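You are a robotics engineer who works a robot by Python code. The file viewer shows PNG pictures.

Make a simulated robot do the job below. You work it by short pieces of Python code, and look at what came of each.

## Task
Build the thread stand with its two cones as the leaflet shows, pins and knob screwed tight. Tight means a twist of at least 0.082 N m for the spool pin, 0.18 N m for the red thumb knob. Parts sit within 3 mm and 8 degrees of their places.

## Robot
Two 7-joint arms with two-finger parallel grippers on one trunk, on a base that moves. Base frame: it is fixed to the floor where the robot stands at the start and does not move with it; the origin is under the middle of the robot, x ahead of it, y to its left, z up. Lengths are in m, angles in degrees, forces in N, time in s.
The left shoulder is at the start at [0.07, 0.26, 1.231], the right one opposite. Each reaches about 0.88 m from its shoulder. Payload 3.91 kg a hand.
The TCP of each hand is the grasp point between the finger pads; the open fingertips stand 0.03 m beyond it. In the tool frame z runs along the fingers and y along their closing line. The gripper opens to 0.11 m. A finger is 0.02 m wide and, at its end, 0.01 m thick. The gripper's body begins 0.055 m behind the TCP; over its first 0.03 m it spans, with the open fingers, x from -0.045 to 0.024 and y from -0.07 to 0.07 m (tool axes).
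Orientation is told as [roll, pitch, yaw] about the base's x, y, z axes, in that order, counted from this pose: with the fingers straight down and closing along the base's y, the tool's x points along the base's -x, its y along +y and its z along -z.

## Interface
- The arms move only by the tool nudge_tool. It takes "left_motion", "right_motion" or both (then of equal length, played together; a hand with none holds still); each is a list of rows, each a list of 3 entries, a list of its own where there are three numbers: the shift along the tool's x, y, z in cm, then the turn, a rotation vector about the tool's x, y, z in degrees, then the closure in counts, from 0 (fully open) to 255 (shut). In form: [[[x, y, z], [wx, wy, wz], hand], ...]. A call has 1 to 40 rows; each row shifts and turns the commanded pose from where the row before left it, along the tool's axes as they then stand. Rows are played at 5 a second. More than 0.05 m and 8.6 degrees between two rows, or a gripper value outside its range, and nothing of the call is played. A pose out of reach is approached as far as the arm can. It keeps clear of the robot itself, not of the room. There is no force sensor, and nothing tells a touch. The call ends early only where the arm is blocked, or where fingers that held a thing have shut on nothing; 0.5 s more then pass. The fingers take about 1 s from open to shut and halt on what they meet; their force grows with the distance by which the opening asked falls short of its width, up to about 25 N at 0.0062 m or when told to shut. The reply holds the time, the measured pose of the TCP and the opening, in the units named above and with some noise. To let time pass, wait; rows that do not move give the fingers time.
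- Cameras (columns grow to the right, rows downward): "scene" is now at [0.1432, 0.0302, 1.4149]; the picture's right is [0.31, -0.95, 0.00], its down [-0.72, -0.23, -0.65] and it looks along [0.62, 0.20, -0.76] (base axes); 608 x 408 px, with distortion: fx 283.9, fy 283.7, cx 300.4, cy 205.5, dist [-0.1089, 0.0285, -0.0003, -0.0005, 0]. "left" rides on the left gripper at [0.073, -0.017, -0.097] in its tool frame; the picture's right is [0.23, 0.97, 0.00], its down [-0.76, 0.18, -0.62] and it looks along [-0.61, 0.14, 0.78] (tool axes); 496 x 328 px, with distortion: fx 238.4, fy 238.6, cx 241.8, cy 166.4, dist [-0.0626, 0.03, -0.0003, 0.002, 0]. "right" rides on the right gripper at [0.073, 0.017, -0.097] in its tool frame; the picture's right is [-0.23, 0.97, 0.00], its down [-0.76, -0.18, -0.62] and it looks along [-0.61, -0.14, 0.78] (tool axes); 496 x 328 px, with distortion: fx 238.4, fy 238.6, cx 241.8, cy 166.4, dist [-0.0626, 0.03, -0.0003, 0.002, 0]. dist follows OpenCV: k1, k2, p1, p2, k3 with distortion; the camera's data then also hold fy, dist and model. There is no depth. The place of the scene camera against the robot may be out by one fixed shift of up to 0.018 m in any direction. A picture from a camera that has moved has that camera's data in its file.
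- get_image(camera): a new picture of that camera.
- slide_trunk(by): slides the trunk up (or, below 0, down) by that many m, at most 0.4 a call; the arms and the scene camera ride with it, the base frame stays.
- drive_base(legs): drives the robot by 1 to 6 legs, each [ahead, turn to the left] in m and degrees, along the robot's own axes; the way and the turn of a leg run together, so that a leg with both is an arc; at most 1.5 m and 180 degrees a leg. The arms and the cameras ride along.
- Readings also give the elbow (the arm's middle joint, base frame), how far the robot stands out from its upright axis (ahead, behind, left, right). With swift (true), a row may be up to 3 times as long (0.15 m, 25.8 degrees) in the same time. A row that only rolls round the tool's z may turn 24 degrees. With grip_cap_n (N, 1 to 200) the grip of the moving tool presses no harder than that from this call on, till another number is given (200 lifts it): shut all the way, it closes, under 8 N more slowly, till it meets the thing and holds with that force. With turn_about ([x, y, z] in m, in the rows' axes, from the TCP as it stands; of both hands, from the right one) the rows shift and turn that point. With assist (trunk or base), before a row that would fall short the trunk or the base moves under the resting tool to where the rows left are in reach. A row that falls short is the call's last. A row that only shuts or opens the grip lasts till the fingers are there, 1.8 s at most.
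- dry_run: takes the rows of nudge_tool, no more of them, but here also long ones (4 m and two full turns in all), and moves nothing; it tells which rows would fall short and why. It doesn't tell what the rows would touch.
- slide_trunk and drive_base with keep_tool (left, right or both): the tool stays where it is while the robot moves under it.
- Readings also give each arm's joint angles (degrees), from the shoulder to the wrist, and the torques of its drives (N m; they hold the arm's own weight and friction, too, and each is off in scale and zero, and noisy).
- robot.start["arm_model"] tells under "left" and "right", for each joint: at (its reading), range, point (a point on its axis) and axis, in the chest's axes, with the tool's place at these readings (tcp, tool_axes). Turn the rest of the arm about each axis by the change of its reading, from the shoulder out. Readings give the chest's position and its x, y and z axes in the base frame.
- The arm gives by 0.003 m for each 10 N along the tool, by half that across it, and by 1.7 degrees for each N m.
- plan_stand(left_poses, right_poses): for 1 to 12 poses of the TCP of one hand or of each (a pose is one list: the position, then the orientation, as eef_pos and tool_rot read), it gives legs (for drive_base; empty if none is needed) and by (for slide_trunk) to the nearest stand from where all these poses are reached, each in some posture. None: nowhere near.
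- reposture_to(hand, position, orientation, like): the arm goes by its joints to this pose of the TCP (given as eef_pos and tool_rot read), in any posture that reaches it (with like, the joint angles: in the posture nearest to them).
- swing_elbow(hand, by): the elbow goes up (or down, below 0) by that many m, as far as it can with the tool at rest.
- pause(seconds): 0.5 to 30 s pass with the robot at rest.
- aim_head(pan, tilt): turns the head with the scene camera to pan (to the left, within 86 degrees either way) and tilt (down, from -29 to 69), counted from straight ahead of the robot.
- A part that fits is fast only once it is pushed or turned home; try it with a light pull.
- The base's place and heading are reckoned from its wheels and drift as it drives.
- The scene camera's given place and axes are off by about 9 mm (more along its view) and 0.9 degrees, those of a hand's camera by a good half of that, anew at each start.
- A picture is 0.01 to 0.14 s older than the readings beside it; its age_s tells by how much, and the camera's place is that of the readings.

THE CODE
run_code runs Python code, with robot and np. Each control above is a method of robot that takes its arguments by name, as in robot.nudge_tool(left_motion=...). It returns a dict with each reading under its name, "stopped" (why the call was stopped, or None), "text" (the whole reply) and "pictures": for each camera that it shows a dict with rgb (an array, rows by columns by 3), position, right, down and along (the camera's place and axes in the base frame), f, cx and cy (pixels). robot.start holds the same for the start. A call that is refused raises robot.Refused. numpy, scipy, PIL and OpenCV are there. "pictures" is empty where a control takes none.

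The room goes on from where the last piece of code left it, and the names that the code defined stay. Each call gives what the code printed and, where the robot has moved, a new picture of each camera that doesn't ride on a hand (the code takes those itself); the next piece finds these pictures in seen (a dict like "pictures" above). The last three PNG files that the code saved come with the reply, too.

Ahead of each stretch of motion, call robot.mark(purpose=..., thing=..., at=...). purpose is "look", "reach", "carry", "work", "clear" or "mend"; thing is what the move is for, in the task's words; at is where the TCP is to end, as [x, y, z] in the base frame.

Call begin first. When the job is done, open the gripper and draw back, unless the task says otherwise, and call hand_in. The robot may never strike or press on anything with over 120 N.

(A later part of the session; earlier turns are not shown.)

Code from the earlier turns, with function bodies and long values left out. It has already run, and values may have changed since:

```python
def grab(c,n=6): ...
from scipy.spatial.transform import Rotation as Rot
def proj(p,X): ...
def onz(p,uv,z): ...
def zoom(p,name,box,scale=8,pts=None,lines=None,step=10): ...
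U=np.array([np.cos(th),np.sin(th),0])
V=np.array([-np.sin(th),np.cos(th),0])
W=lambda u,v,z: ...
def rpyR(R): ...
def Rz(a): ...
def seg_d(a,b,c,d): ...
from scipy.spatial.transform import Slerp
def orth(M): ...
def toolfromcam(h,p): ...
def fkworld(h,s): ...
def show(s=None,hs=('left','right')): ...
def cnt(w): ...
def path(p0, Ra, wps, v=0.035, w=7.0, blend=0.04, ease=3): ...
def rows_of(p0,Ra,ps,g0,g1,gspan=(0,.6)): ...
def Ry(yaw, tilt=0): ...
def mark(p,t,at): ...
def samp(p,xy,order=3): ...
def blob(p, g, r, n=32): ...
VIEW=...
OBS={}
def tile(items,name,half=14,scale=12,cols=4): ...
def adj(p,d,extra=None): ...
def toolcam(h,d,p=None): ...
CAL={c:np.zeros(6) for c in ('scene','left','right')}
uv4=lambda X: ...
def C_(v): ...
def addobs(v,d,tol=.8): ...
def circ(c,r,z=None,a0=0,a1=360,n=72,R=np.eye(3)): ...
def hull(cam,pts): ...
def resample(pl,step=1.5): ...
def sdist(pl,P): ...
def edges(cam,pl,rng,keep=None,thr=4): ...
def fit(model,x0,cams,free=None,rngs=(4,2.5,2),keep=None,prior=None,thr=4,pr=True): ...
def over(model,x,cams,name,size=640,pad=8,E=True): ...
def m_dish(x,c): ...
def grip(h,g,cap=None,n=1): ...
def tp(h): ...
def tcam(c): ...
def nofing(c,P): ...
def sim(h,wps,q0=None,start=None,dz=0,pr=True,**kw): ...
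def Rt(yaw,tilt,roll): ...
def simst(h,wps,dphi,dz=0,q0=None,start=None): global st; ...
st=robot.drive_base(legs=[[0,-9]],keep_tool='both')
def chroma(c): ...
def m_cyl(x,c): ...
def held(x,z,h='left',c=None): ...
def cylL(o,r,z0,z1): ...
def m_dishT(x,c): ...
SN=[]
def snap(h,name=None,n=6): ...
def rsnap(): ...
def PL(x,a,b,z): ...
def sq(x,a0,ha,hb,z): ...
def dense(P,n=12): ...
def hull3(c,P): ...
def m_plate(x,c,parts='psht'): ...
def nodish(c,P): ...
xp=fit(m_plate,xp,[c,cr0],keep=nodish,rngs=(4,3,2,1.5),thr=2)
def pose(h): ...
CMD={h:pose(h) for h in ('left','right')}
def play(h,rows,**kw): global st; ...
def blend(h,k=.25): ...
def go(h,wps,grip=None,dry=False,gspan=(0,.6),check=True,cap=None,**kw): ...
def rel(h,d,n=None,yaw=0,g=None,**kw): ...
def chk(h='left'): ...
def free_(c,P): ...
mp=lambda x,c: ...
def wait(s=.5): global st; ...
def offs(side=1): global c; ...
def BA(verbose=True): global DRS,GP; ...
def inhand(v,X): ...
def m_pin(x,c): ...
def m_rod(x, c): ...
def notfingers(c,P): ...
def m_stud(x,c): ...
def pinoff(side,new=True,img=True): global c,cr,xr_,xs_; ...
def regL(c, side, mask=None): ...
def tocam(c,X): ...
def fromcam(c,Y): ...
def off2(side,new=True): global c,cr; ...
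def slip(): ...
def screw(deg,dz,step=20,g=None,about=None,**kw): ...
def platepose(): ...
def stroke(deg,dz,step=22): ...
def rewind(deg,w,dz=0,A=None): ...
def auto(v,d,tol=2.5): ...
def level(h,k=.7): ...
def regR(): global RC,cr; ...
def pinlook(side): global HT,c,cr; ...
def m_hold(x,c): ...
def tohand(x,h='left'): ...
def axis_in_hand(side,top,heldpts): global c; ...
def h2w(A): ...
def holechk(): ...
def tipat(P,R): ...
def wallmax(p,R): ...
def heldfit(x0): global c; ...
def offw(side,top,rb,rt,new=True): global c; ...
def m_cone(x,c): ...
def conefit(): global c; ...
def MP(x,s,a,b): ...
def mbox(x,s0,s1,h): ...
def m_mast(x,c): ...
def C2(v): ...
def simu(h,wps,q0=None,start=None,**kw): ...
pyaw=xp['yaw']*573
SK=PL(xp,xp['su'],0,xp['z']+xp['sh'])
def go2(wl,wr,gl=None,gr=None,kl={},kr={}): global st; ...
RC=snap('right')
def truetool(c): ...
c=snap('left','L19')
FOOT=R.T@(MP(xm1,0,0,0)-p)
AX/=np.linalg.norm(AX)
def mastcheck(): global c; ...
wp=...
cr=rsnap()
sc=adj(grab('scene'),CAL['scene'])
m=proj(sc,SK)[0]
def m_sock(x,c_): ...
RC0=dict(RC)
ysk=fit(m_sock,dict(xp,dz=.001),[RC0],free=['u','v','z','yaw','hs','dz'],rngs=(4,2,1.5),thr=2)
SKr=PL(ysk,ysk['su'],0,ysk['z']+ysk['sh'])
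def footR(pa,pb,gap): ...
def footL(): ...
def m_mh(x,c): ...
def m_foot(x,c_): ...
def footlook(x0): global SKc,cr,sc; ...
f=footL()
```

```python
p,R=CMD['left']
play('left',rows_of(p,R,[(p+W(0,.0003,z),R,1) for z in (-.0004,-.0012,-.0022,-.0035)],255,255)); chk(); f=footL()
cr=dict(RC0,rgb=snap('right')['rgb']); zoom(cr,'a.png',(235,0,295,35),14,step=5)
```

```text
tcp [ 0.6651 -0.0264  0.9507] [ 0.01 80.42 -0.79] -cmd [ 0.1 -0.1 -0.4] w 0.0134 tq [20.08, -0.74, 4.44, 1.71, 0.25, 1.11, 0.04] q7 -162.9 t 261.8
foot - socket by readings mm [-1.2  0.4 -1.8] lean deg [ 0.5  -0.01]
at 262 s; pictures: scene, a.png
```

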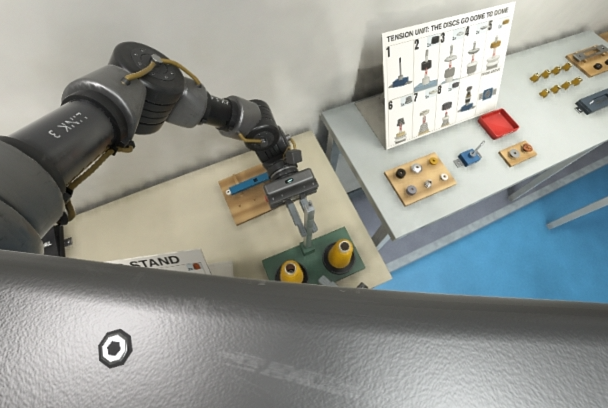

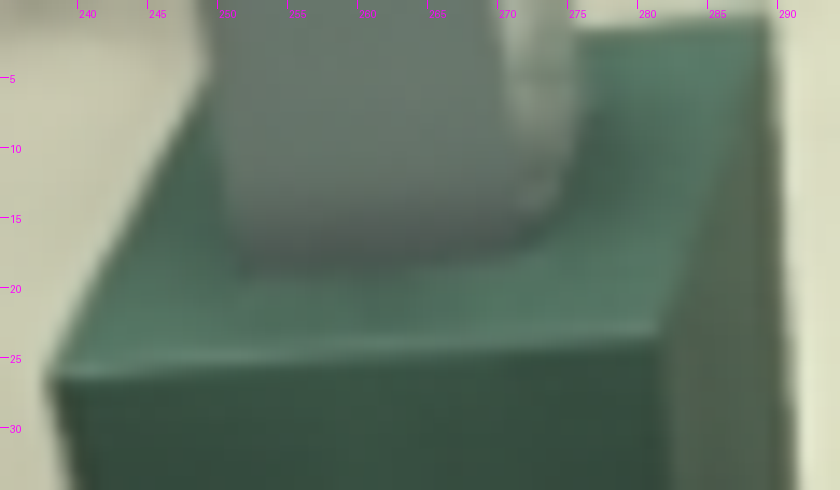

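```python
p,R=CMD['left']; R2_=Rot.from_rotvec(-V*np.radians(.25)).as_matrix()@R; p2=p+R@FOOT-R2_@FOOT
go('left',[(p2+[0,0,-.021],R2_)],v=.006,ease=2,check=False); chk(); f=footL()
if f[2]<-.020:
    rel('left',(0,0,-.008),n=4); chk(); f=footL()
```

```text
tcp [ 0.6653 -0.027   0.9301] [-1.2  79.92 -1.92] -cmd [ 0.7 -0.5 -0.1] w 0.0134 tq [19.32, -0.91, 4.31, 0.83, 0.35, 1.27, 0.12] q7 -163.8 t 263.3
foot - socket by readings mm [  0.1  -0.7 -22.5] lean deg [0.   0.21]
tcp [ 0.6641 -0.0262  0.9229] [-1.64 79.85 -2.39] -cmd [-0.5  0.3  0.7] w 0.0134 tq [18.07, -1.5, 3.75, 0.12, 0.28, 1.0, 0.02] q7 -164.0 t 264.4
foot - socket by readings mm [ -0.9  -0.1 -29.8] lean deg [-0.06  0.29]
at 264 s; pictures: scene
```

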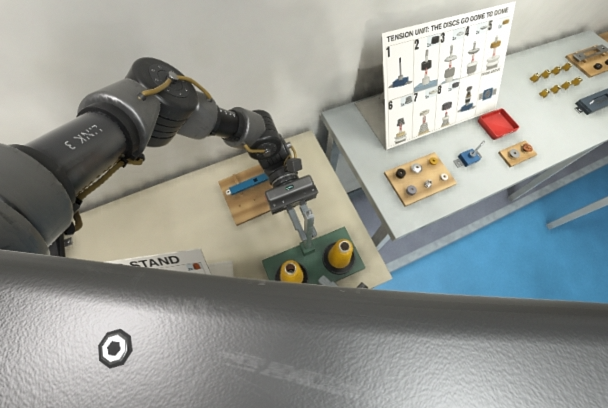

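```python
mark('work','mast',CMD['left'][0]-[0,0,.003])
def conez():
    global c
    c=snap('left'); t=uv4(PL(xp,xp['tu'],-xp['tv'],.9095)); print('cone top px',blob(c,proj(c,W(*t))[0],10)[0].round(2))
rel('left',(0,0,-.004),n=3); chk(); f=footL()
rel('left',(0,0,-.003),n=3); chk(); f=footL()
c=snap('left'); over(m_mh,dict(a=0,b=0,y=0,z=0),[toolcam('left',CAL['left'],c)],'a.png',size=700)
```

```text
tcp [ 0.6645 -0.027   0.9227] [-1.76 80.07 -2.54] -cmd [-0.1 -0.5  4.5] w 0.0134 tq [13.77, -0.51, 0.93, -0.64, -0.02, -1.5, 0.14] q7 -164.0 t 265.2
foot - socket by readings mm [ -1.   -0.9 -29.9] lean deg [0.15 0.3 ]
tcp [ 0.664  -0.0278  0.9201] [-0.75 80.59 -1.76] -cmd [-0.6 -1.2  4.9] w 0.0136 tq [13.9, 0.13, -1.05, -2.18, -0.22, -2.71, -0.03] q7 -163.9 t 266.0
foot - socket by readings mm [ -2.7  -1.1 -32.3] lean deg [0.68 0.11]
at 266 s; pictures: scene, a.png
```

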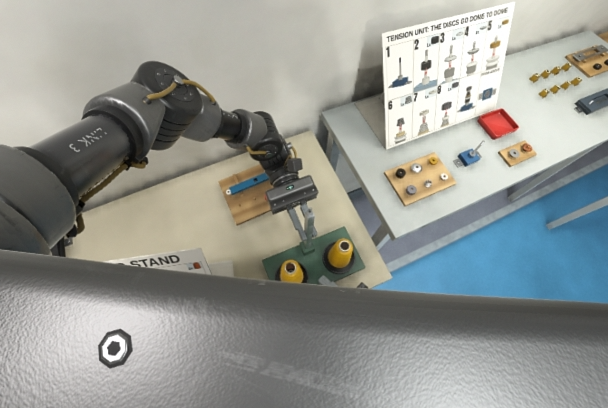

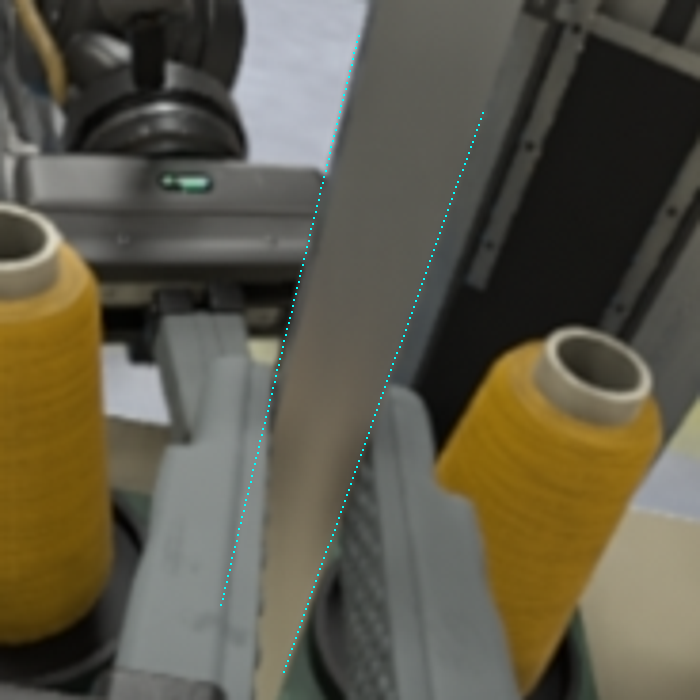

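```python
rel('left',(0,0,.0065),n=4); chk(); f=footL()
```

```text
tcp [ 0.6638 -0.0267  0.9218] [-0.04 79.96 -0.97] -cmd [-0.9 -0.2  0.1] w 0.0133 tq [19.47, -1.56, 3.96, 0.09, 0.23, 1.29, -0.05] q7 -163.7 t 267.2
foot - socket by readings mm [ -1.5   0.1 -30.9] lean deg [0.04 0.01]
at 267 s; pictures: scene
```

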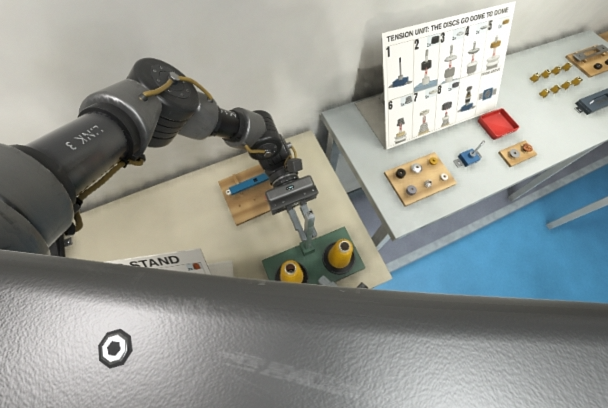

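```python
rel('left',(0,0,.002),n=2); chk(); f=footL()
```

```text
tcp [ 0.6641 -0.0268  0.9235] [ 0.06 79.78 -0.74] -cmd [-0.5 -0.3 -0.2] w 0.0133 tq [20.5, -0.86, 3.9, 1.6, 0.09, 1.47, 0.04] q7 -163.6 t 267.7
foot - socket by readings mm [ -0.8  -0.  -29.2] lean deg [-0.14 -0.01]
at 268 s; pictures: scene
```

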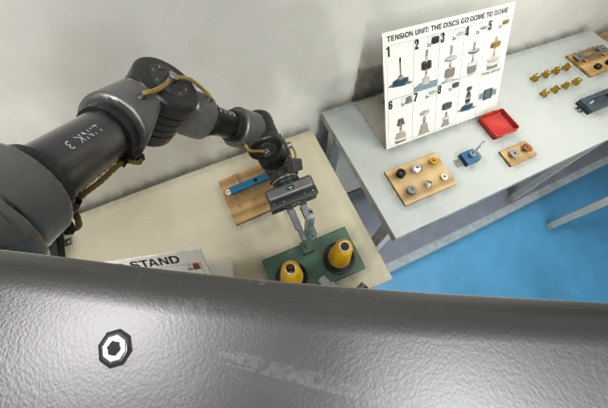

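```python
def bright(c,k=5): 
    q=dict(c); q['rgb']=np.clip(255*(c['rgb']/255*k)**.7,0,255).astype(np.uint8); return q
its=[]
cands=[C2('L5'),adj(VIEW['L17'][1],CAL['left'])]
for q in cands:
    y=fit(lambda x,c_:m_plate(x,c_,'h'),xp,[q],free=['u','v'],rngs=(3,2))
    m=proj(q,PL(y,y['su'],0,.82))[0]
    its+=[(bright(q),m),(bright(q),m,dict(lines=[sq(y,y['su'],.0073,.0073,z) for z in (.7935,.785)]))]
tile(its,'a.png',half=18,scale=16,cols=2)
```

```text
{'u': 0.602, 'v': -0.0256} n 46 med 0.09
{'u': 0.6017, 'v': -0.0253} n 33 med 0.09
at 268 s; pictures: a.png
```

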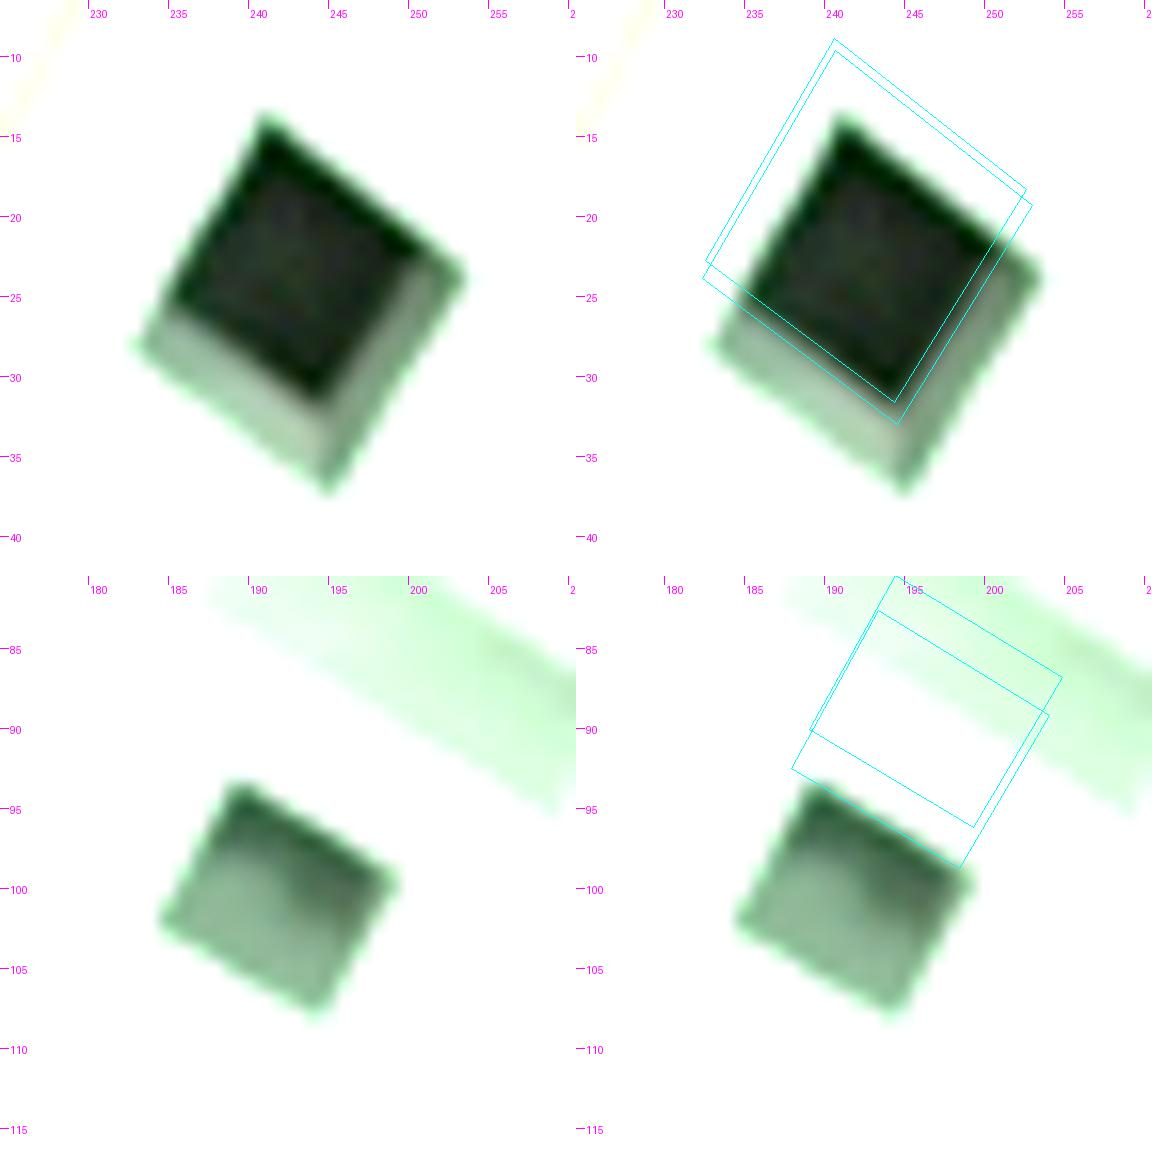

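```python
q=cands[0]; y=fit(lambda x,c_:m_plate(x,c_,'h'),xp,[q],free=['u','v','hs'],rngs=(2,1.5))
def m_bot(x,c_):
    P=proj(c_,sq(y,y['su'],y['hs'],y['hs'],x['zb']))[:4]; k=P[:,1].argmax(); return [np.array([P[k]+(P[(k+d)%4]-P[k])*f for f in (.12,.6)]) for d in (1,-1)]
for z0 in (.79,.795): fit(m_bot,dict(zb=z0),[q],rngs=(1.3,1.2),thr=1)
```

```text
{'u': 0.602, 'v': -0.0256, 'hs': 0.0072} n 46 med 0.01
{'zb': 0.792} n 16 med 0.01
{'zb': 0.792} n 16 med 0.01
at 268 s; pictures: none, as the robot has not moved
```

```python
rel('left',(0,0,-.005),n=4); chk(); f=footL()
def BP(x,a,s,z=0): return W(x['u'],x['v'],x['z']+z)+Rz(x['yaw']*573)@W(a,s,0)
def m_bar(x,c_):
    return [hull3(c_,np.array([BP(x,a*x['w'],s*x['L'],z) for a in (-1,1) for s in (-1,1) for z in (0,-x['t'])])),proj(c_,np.array([BP(x,a*x['hh'],s*x['hh']) for a,s in ((1,1),(1,-1),(-1,-1),(-1,1),(1,1))]))]
cs=[C2(v) for v in ('L11','L12','L13','L14','L16','L19','L18','L9')]
xb=fit(m_bar,dict(u=.885,v=.0258,z=.8058,yaw=.0038,w=.011,L=.077,t=.009,hh=.005),cs,keep=nofing,rngs=(3,2,1.5)); over(m_bar,xb,[cs[0],cs[4],cs[5]],'a.png',size=500)
mark('clear','mast',W(.72,-.027,.93))
grip('left',cnt(.036))
Rb=Ry(90+xb['yaw']*573); pb=BP(xb,0,0,.03-xb['t']-.002)
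mark('reach','blue cross bar',pb)
p,R=CMD['left']; mid=Slerp([0,1],Rot.from_matrix([R,Rb]))
wp=[(p+W(.035,0,.003),mid(.06).as_matrix()),(W(.80,0,.92),mid(.6).as_matrix()),(pb+[0,0,.075],mid(.97).as_matrix()),(pb+[0,0,.035],Rb)]
sim('left',wp); simu('left',wp)
```

```text
tcp [ 0.6648 -0.0267  0.9202] [ 0.76 80.07 -0.14] -cmd [ 0.2 -0.2  1.5] w 0.0133 tq [16.98, -0.86, 2.65, -0.92, 0.04, -0.14, -0.03] q7 -163.6 t 268.8
foot - socket by readings mm [ -0.7   0.4 -32.4] lean deg [ 0.15 -0.13]
{'u': 0.8853, 'v': 0.0264, 'z': 0.8058, 'yaw': 0.0038, 'w': 0.0109, 'L': 0.0777, 't': 0.0101, 'hh': 0.0051} n 2379 med 0.2
left 21 rows; q [  75.   17. -122.   79.  -52.   -7.  -85.] err 0.000 elbow [0.89 0.21 1.27] leaflet 0.22 
    min [  66.    3. -134.   58.  -53.   -7. -163.] max [  79.   26. -117.   90.  -24.   79.  -85.]
    max u elbow/j5/j6 [0.9074 0.9122 0.9011] end [[0.89, 0.21, 1.27], [0.9, 0.03, 1.13], [0.89, 0.03, 1.05]]
at 270 s; pictures: scene, a.png
```

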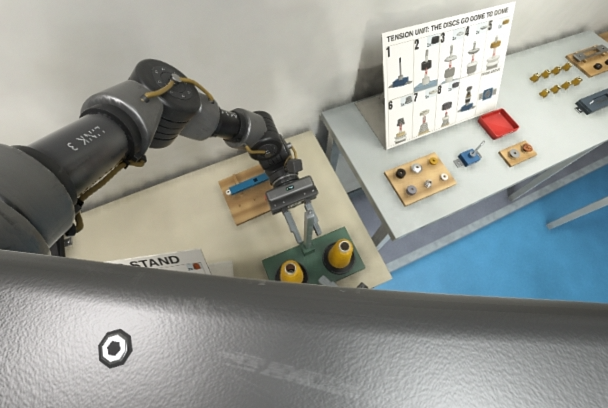

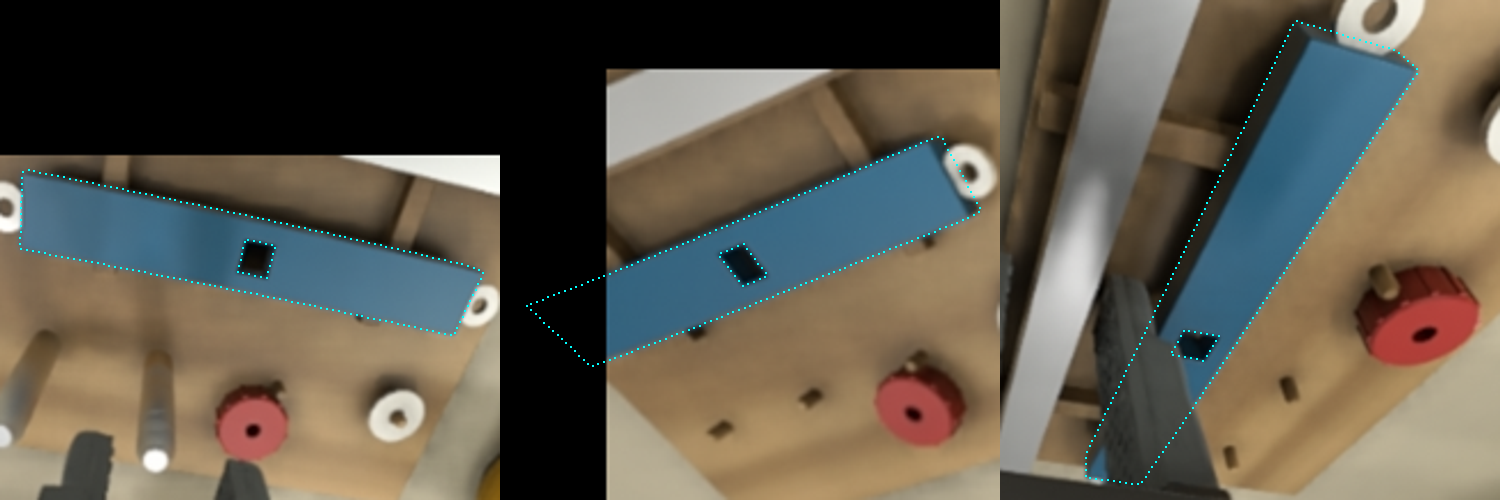

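```python
go('left',wp,blend=.015); chk()
c=snap('left','L20'); p,R=toolfromcam('left',SN[-1]); x1=fit(m_bar,xb,[c],free=['u','v','z','yaw'],keep=nofing,rngs=(4,2,1.5))
e=uv4(BP(x1,0,0,.03-xb['t']-.002)-p); dy=90+x1['yaw']*573-(rpyR(R)[2]-18); print(e,dy)
zoom(c,'a.png',(100,0,496,240),3,step=20); cr=dict(RC0,rgb=snap('right')['rgb']); zoom(cr,'b.png',(225,0,305,70),6,step=5)
```

```text
tcp [0.8849 0.0264 0.8576] [ 0.09 -0.04 92.1 ] -cmd [-0.3  0.  -0.9] w 0.0355 tq [20.01, 1.76, 4.99, 1.04, -0.06, 0.05, -0.04] q7 -85.4 t 274.1
{'u': 0.8858, 'v': 0.0272, 'z': 0.806, 'yaw': 0.0038} n 321 med 0.1
[ 0.0002  0.     -0.0336] 0.06208524471612975
at 274 s; pictures: scene, a.png, b.png
```

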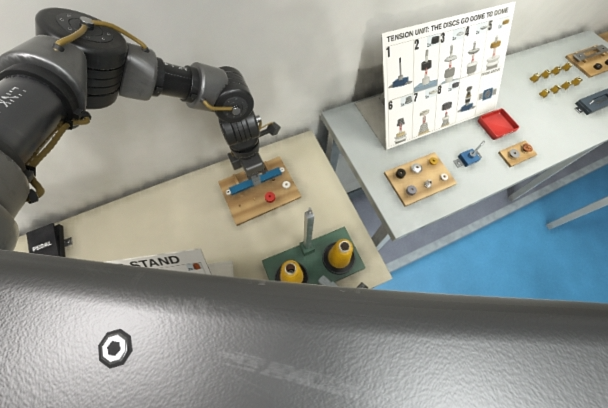

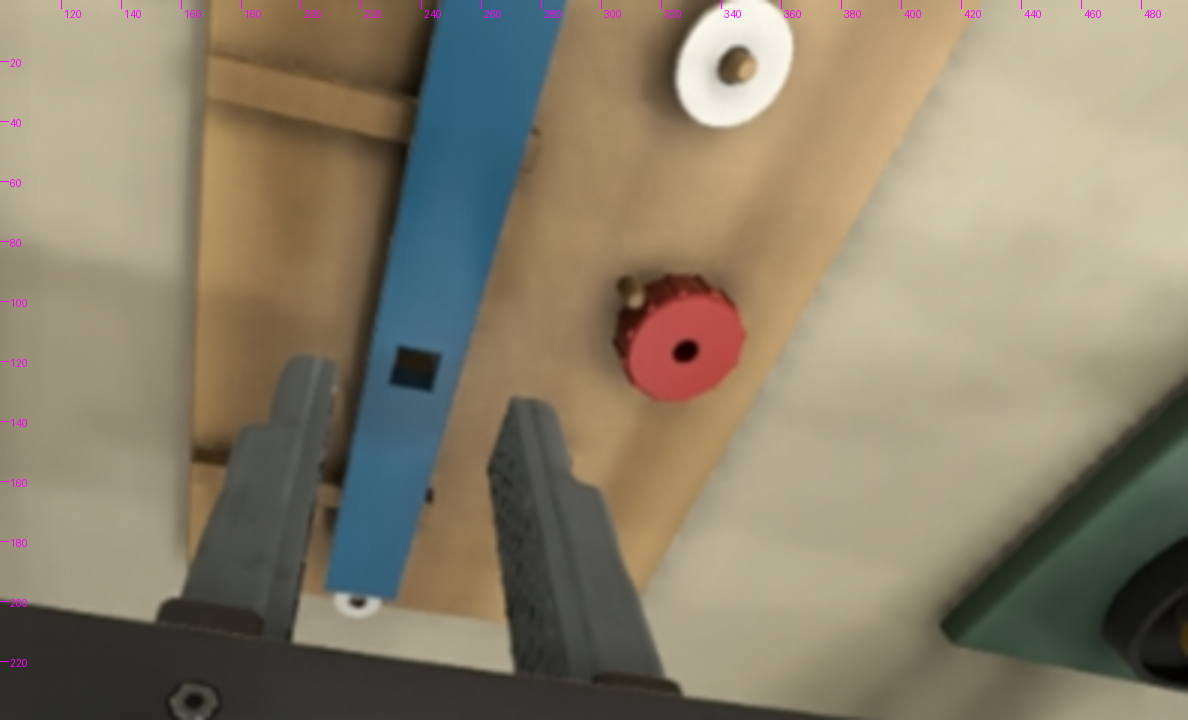

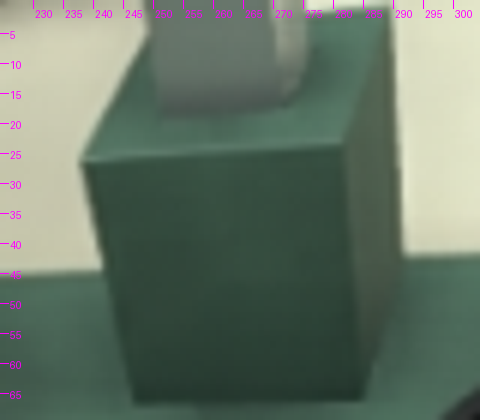

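```python
rel('left',(0,0,-.0338),n=5); grip('left',255); chk(); assert .019<st['left_gripper_width']<.023
def barfit():
    global c
    c=snap('left'); return fit(m_bar,dict(xb,u=0,v=0,z=-.018,yaw=90/573),[tcam(c)],free=['u','v','z','yaw'],keep=nofing,rngs=(3,2,1.5))
xbh=barfit()
mark('carry','blue cross bar',W(.6443,-.0265,1.06))
p,R=CMD['left']; Rq=Ry(90+pyaw)
wp=[(p+[0,0,.06],R),(W(.78,.02,1.08),Rq),(W(.71,.012,1.10),Rq),(W(.669,.0035,1.095),Rq)]
sim('left',wp); go('left',wp,blend=.02); chk(); xbh=barfit(); zoom(c,'a.png',(100,0,400,240),4,step=20)
sc=adj(grab('scene',10),CAL['scene']); sc['h']='scene'; m=proj(sc,W(.6443,-.0265,.95))[0]; zoom(sc,'b.png',(m[0]-35,m[1]-40,m[0]+35,m[1]+35),9,step=5)
```

```text
tcp [0.8844 0.0257 0.8251] [ 0.09 -0.   92.05] -cmd [-0.8 -0.7  0.5] w 0.0212 tq [20.0, 1.1, 4.27, 1.2, -0.14, 0.06, 0.2] q7 -88.4 t 276.2
{'u': 0.0007, 'v': 0.0001, 'z': -0.0179, 'yaw': 0.1572} n 241 med 0.1
left 15 rows; q [ 100.    2. -106.  132.  -72.   -3.  -24.] err 0.000 elbow [0.86 0.11 1.44] leaflet 0.24 
    min [  72.    2. -123.   74.  -72.   -9.  -88.] max [ 100.   19. -106.  132.  -49.   -2.  -24.]
tcp [0.6701 0.0039 1.0952] [-0.09 -0.03 89.09] -cmd [0.8 0.3 0.1] w 0.0212 tq [15.53, 3.0, 5.6, 1.24, -0.23, 0.13, 0.01] q7 -24.2 t 279.5
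{'u': 0.0011, 'v': 0.0005, 'z': -0.0193, 'yaw': 0.1569} n 244 med 0.14
at 280 s; pictures: scene, a.png, b.png
```

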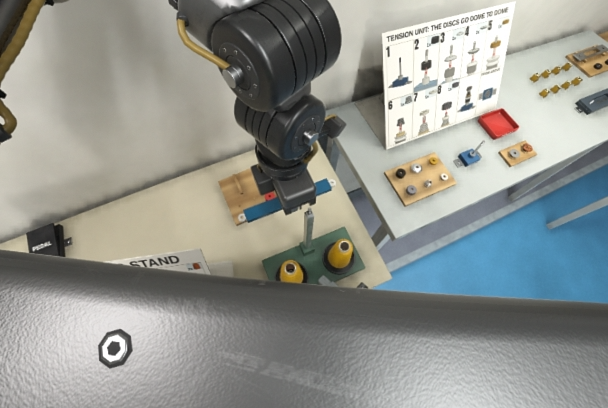

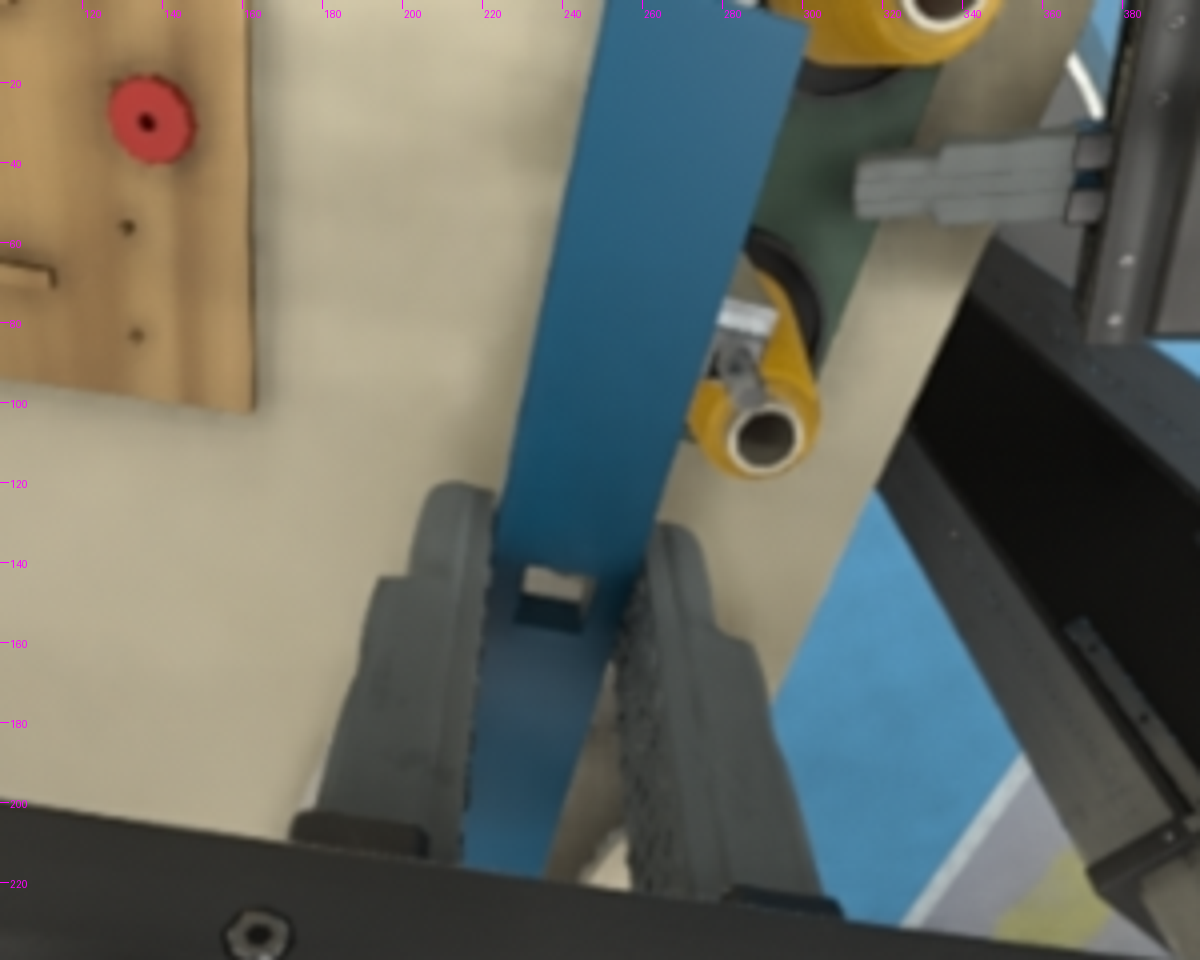

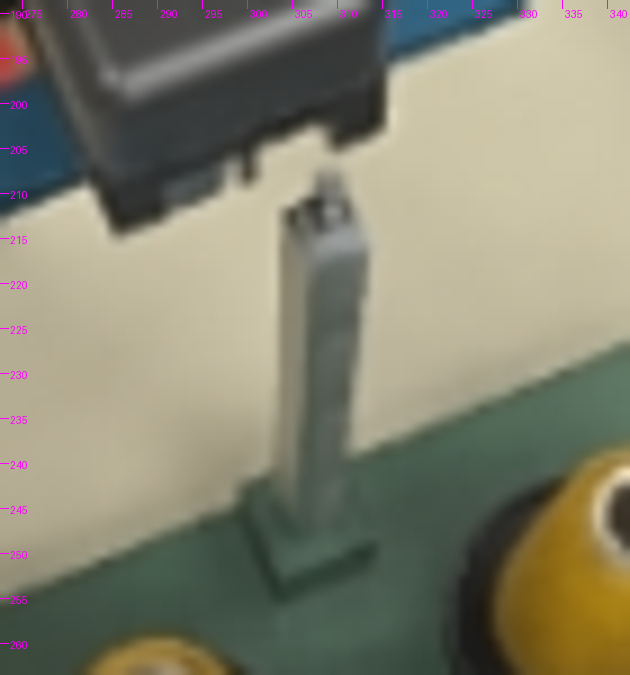

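```python
def toplines(u,v,zt=1.0555):
    y=dict(u=u,v=v,yaw=xp['yaw'])
    return [sq(y,0,.007,.007,zt-.0235),sq(y,0,.0048,.0048,zt-.015),circ(W(u,v,zt),.0025)]
zoom(c,'a.png',(268,65,308,110),16,step=5); zoom(c,'b.png',(268,65,308,110),16,step=5,lines=toplines(.6443,-.0265))
m=proj(sc,SK)[0]
y=fit(lambda x,c_:m_plate(x,c_,'ps'),xp,[sc],free=['u','v'],keep=lambda c_,P:((np.abs(P[:,0]-m[0])>5)|(P[:,1]>m[1]+1))&(P[:,1]<278),rngs=(2,1.5,1.2),thr=3)
def m_up(x,c_):
    b=dict(y); t=dict(y,u=y['u']+x['du'],v=y['v']+x['dv'])
    return [hull3(c_,np.r_[sq(b,y['su'],.007,.007,.8246),sq(t,y['su'],.007,.007,x['zs'])])]
xu=fit(m_up,dict(du=0,dv=0,zs=1.032),[sc],free=['du','dv'],rngs=(1.5,1.2)); over(m_up,xu,[sc],'c.png',size=600)
```

```text
{'u': 0.6044, 'v': -0.026} n 137 med 0.14
{'du': 0.001, 'dv': 0.0005} n 59 med 0.2
at 280 s; pictures: a.png, b.png, c.png
```

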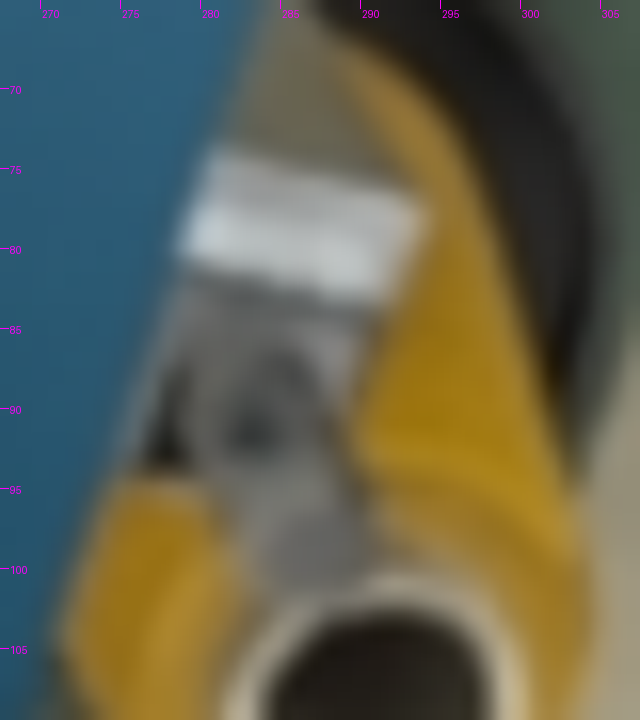

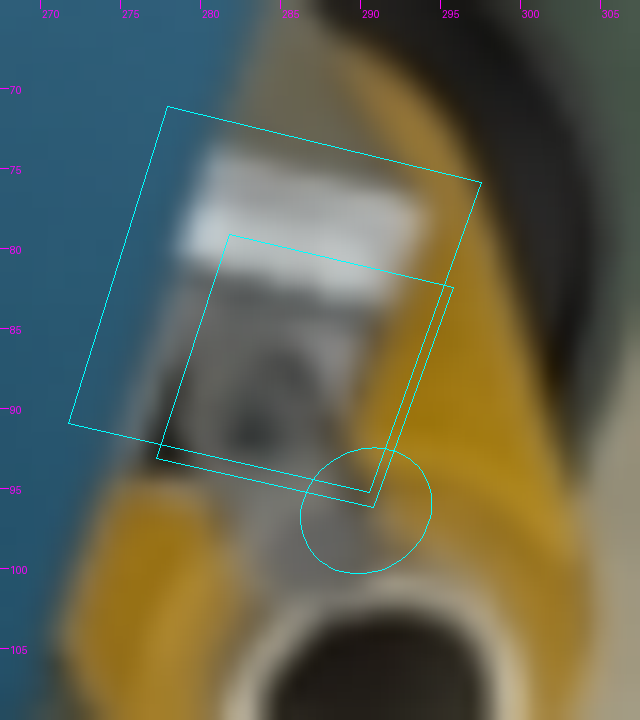

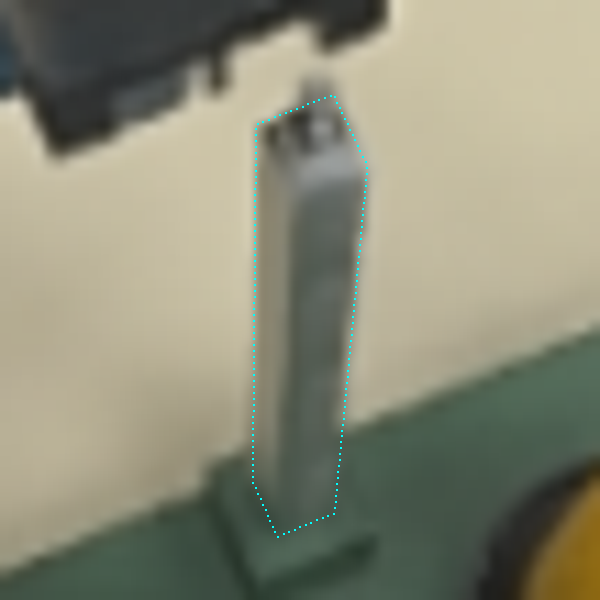

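```python
T=onz(c,(287.2,98.6),1.0555); p,R=toolfromcam('left',SN[-1]); HOLE=Ry(0).T@W(.0008,.0002,-.0283); d=uv4(T-(p+R@HOLE)); print(uv4(T),d)
MT=uv4(T); p,R=CMD['left']
go('left',[(p+W(d[0]*.9,d[1]*.9,-.003),R),(p+W(d[0]+.0005,d[1]+.0003,d[2]+.002),R)],v=.012,blend=.006,check=False); chk()
def barlook(lines=True):
    global c
    c=snap('left'); p,R=toolfromcam('left',SN[-1]); print('hole bottom',uv4(p+R@HOLE))
    tile([(c,(238,147)),(c,(238,147),dict(lines=toplines(*uv4(p+R@HOLE)[:2])))],'a.png',half=22,scale=15)
barlook()
```

```text
[ 0.6458 -0.0248  1.0555] [-0.0247 -0.0296 -0.0105]
tcp [ 0.644  -0.0271  1.087 ] [-0.1   0.02 89.13] -cmd [-0.8 -1.   0.4] w 0.0212 tq [15.97, 1.33, 4.96, 0.93, -0.21, 0.04, 0.01] q7 -22.6 t 281.3
hole bottom [ 0.644  -0.0263  1.0578]
at 281 s; pictures: scene, a.png
```

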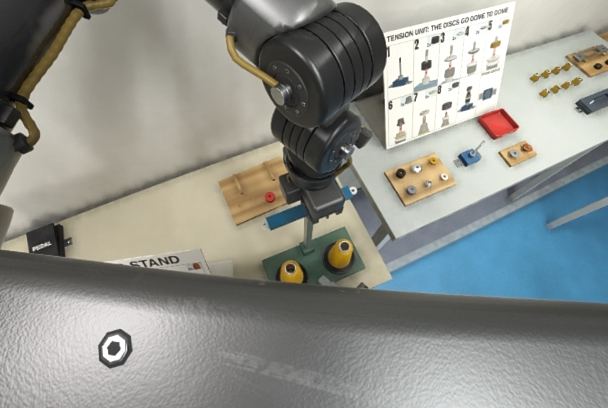

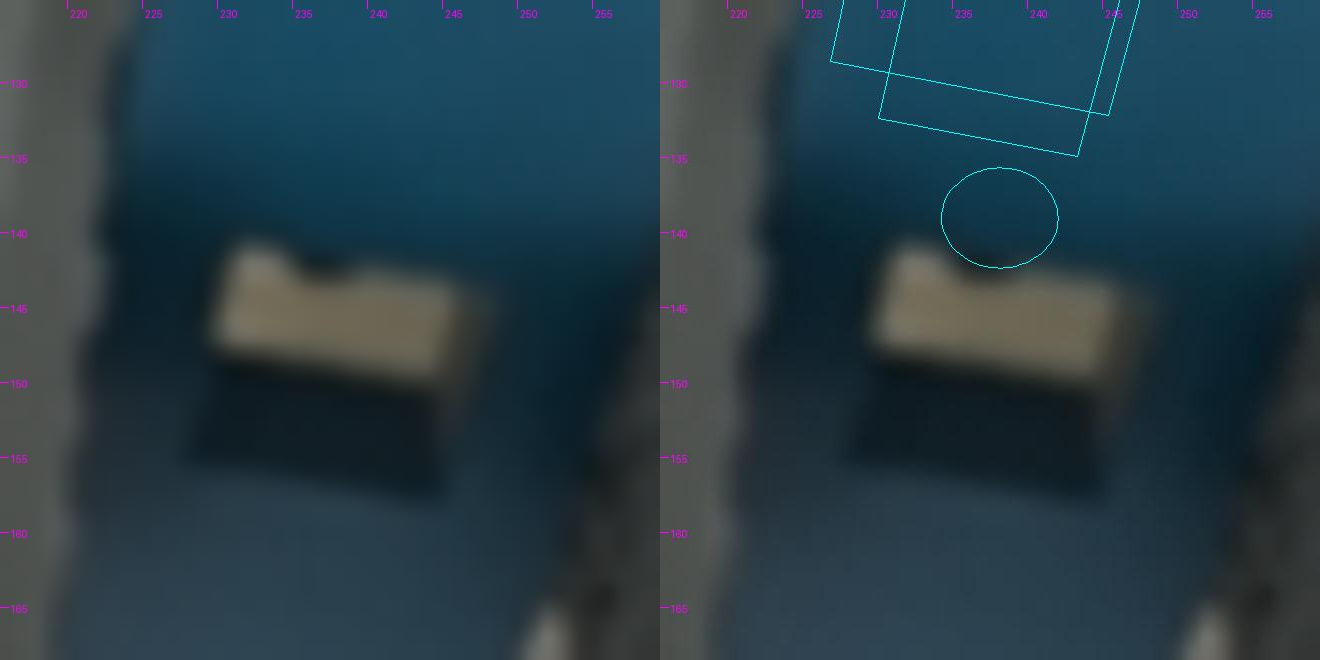

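```python
rel('left',(.0004,.0005,-.0135),n=5); chk(); barlook()
```

```text
tcp [ 0.6458 -0.0261  1.0729] [ 0.03  0.   89.08] -cmd [ 0.6 -0.6 -0.3] w 0.0212 tq [16.38, 1.45, 5.57, 0.6, -0.25, 0.05, -0.06] q7 -23.8 t 282.7
hole bottom [ 0.6456 -0.0244  1.0437]
at 283 s; pictures: scene, a.png
```

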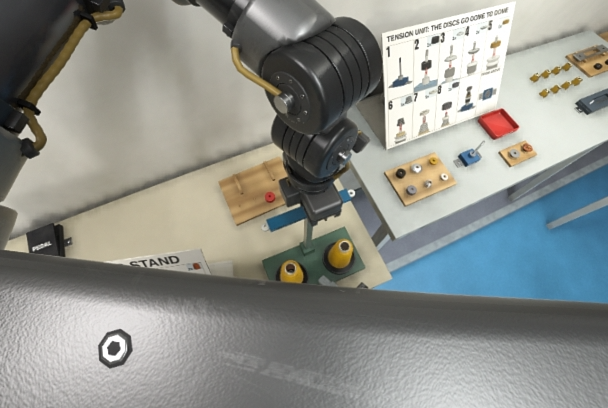

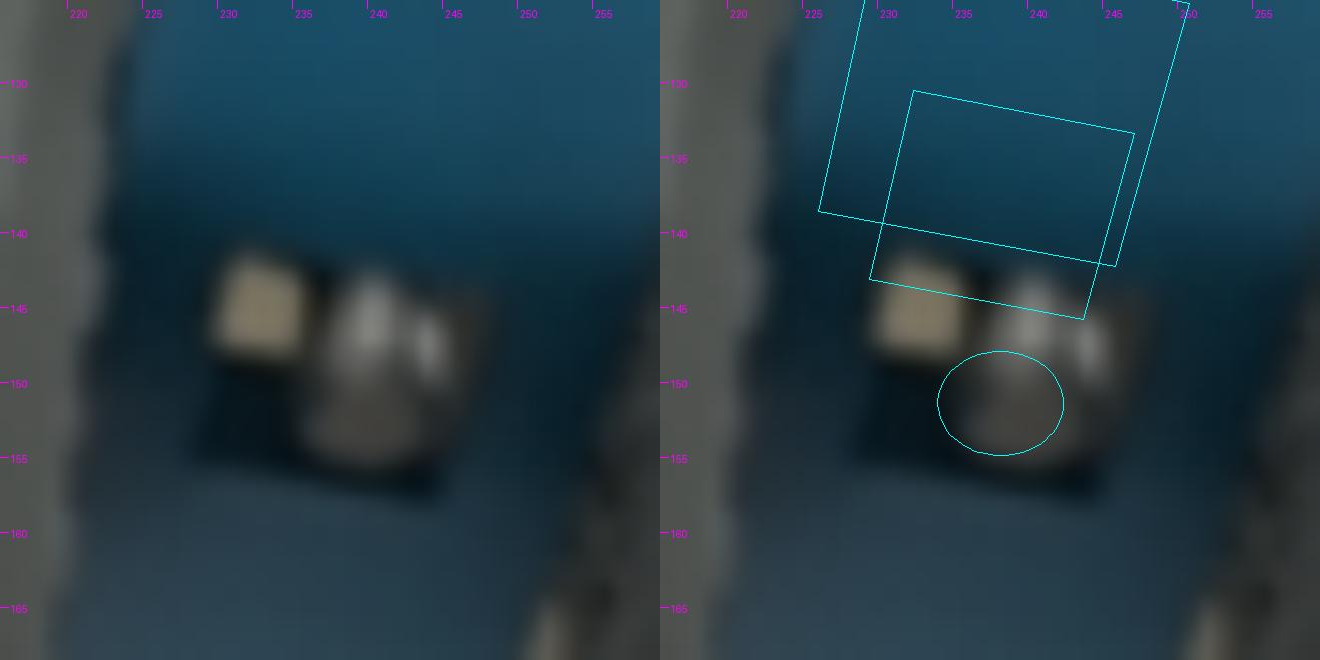

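```python
p,R=CMD['left']
play('left',rows_of(p,R,[(p+W(-.0007,0,z),R,1) for z in (-.0008,-.002,-.004,-.006)],255,255)); chk(); barlook()
```

```text
tcp [ 0.645  -0.0269  1.0674] [-0.13 -0.03 89.11] -cmd [ 0.5 -1.3  0.2] w 0.0212 tq [16.01, 2.5, 5.66, 0.51, -0.05, 0.05, -0.01] q7 -24.0 t 283.8
hole bottom [ 0.6452 -0.0268  1.0385]
at 284 s; pictures: scene, a.png
```

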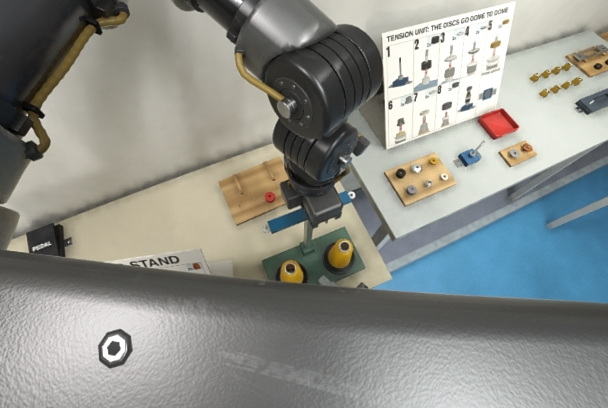

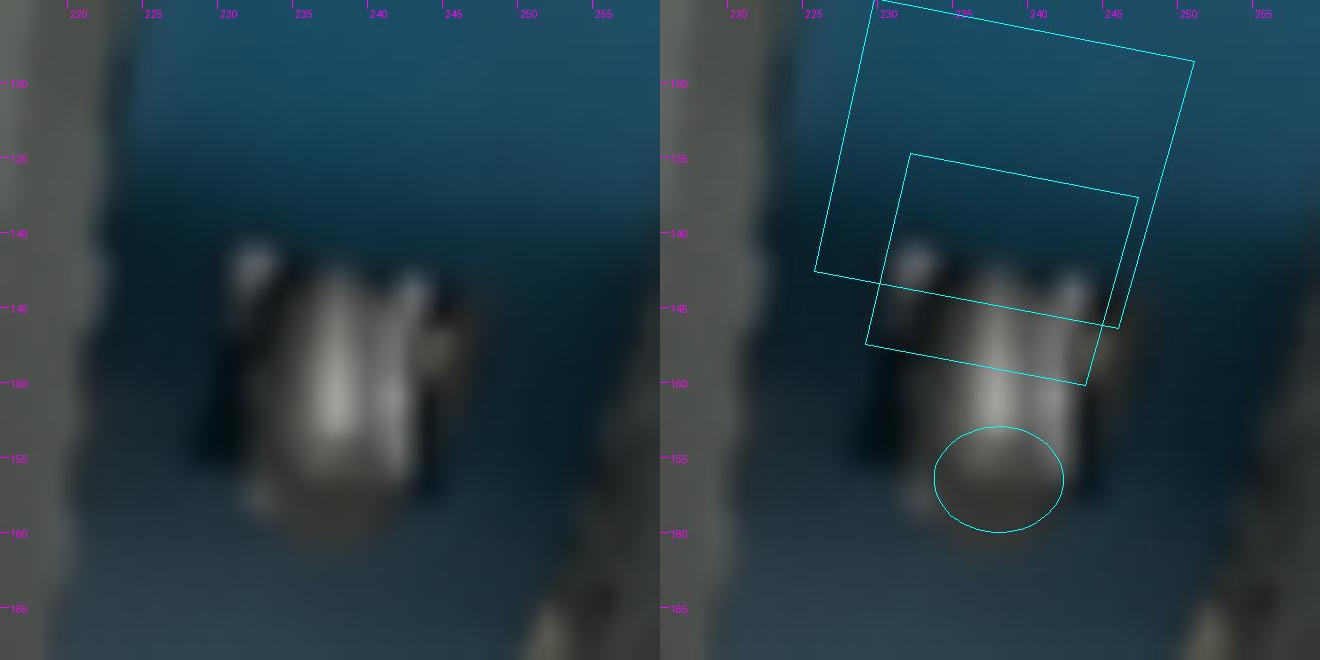

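```python
p,R=CMD['left']
play('left',rows_of(p,R,[(p+W(.0001,.0006,z),R,1) for z in (-.0006,-.002,-.0035,-.005)],255,255)); chk(); barlook()
```

```text
tcp [ 0.6449 -0.0254  1.0618] [-0.04  0.02 89.12] -cmd [ 0.3 -0.4 -0.3] w 0.0212 tq [15.89, 1.11, 5.87, 1.44, -0.32, 0.02, 0.02] q7 -24.2 t 285.1
hole bottom [ 0.6446 -0.0247  1.0337]
at 285 s; pictures: scene, a.png
```

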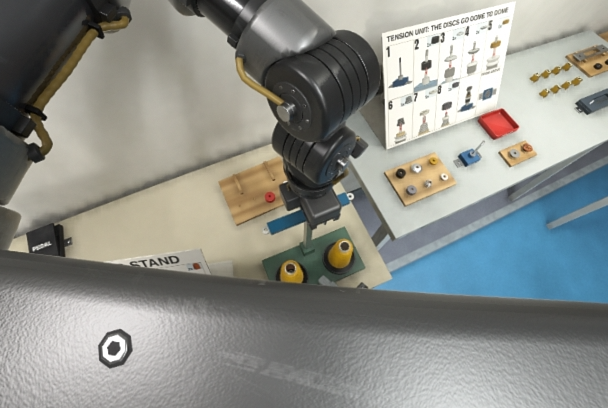

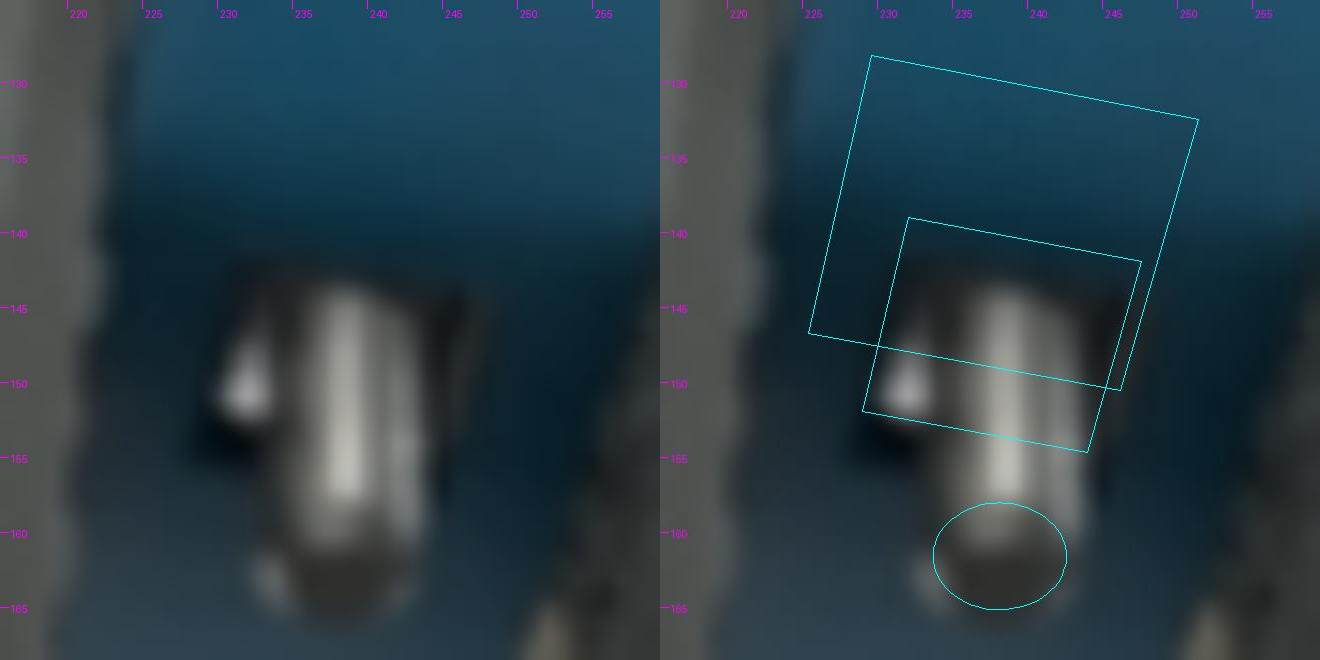

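```python
mark('work','blue cross bar',W(.645,-.026,1.059))
rel('left',(0,-.0002,-.0058),n=4); chk(); barlook(); _=barfit()
def m_wash(x,c_):
    o=W(x['u'],x['v'],0); return [hull(c_,[circ(o,x['r'],x['z']),circ(o,x['r'],x['z']-x['t'])])]
cs=[C2(v) for v in ('L11','L12','L13','L14','L16','L19','L18')]
xw=fit(m_wash,dict(u=.8401,v=-.0512,z=.798,r=.0115,t=.002),cs,keep=nofing,rngs=(3,2,1.5)); over(m_wash,xw,[cs[1],cs[4],cs[5]],'b.png',size=450)
xk=fit(m_wash,dict(u=.8227,v=.0064,z=.802,r=.0135,t=.014),[C2(v) for v in ('L11','L13','L16','L19','L18','L9')],keep=nofing,rngs=(3,2,1.5)); over(m_wash,xk,[cs[2],cs[4],cs[5]],'c.png',size=450)
```

```text
tcp [ 0.644  -0.0262  1.0594] [-0.23  0.14 89.15] -cmd [-0.6 -1.   3. ] w 0.0212 tq [14.04, 1.16, 3.06, 1.62, -0.2, 0.11, 0.09] q7 -24.2 t 286.2
hole bottom [ 0.644  -0.025   1.0305]
{'u': 0.0007, 'v': -0.0003, 'z': -0.0161, 'yaw': 0.1569} n 238 med 0.11
{'u': 0.8403, 'v': -0.0501, 'z': 0.7981, 'r': 0.0111, 't': 0.0002} n 415 med 0.1
{'u': 0.823, 'v': 0.0071, 'z': 0.8007, 'r': 0.0146, 't': 0.011} n 431 med 0.29
at 286 s; pictures: scene, a.png, b.png, c.png
```

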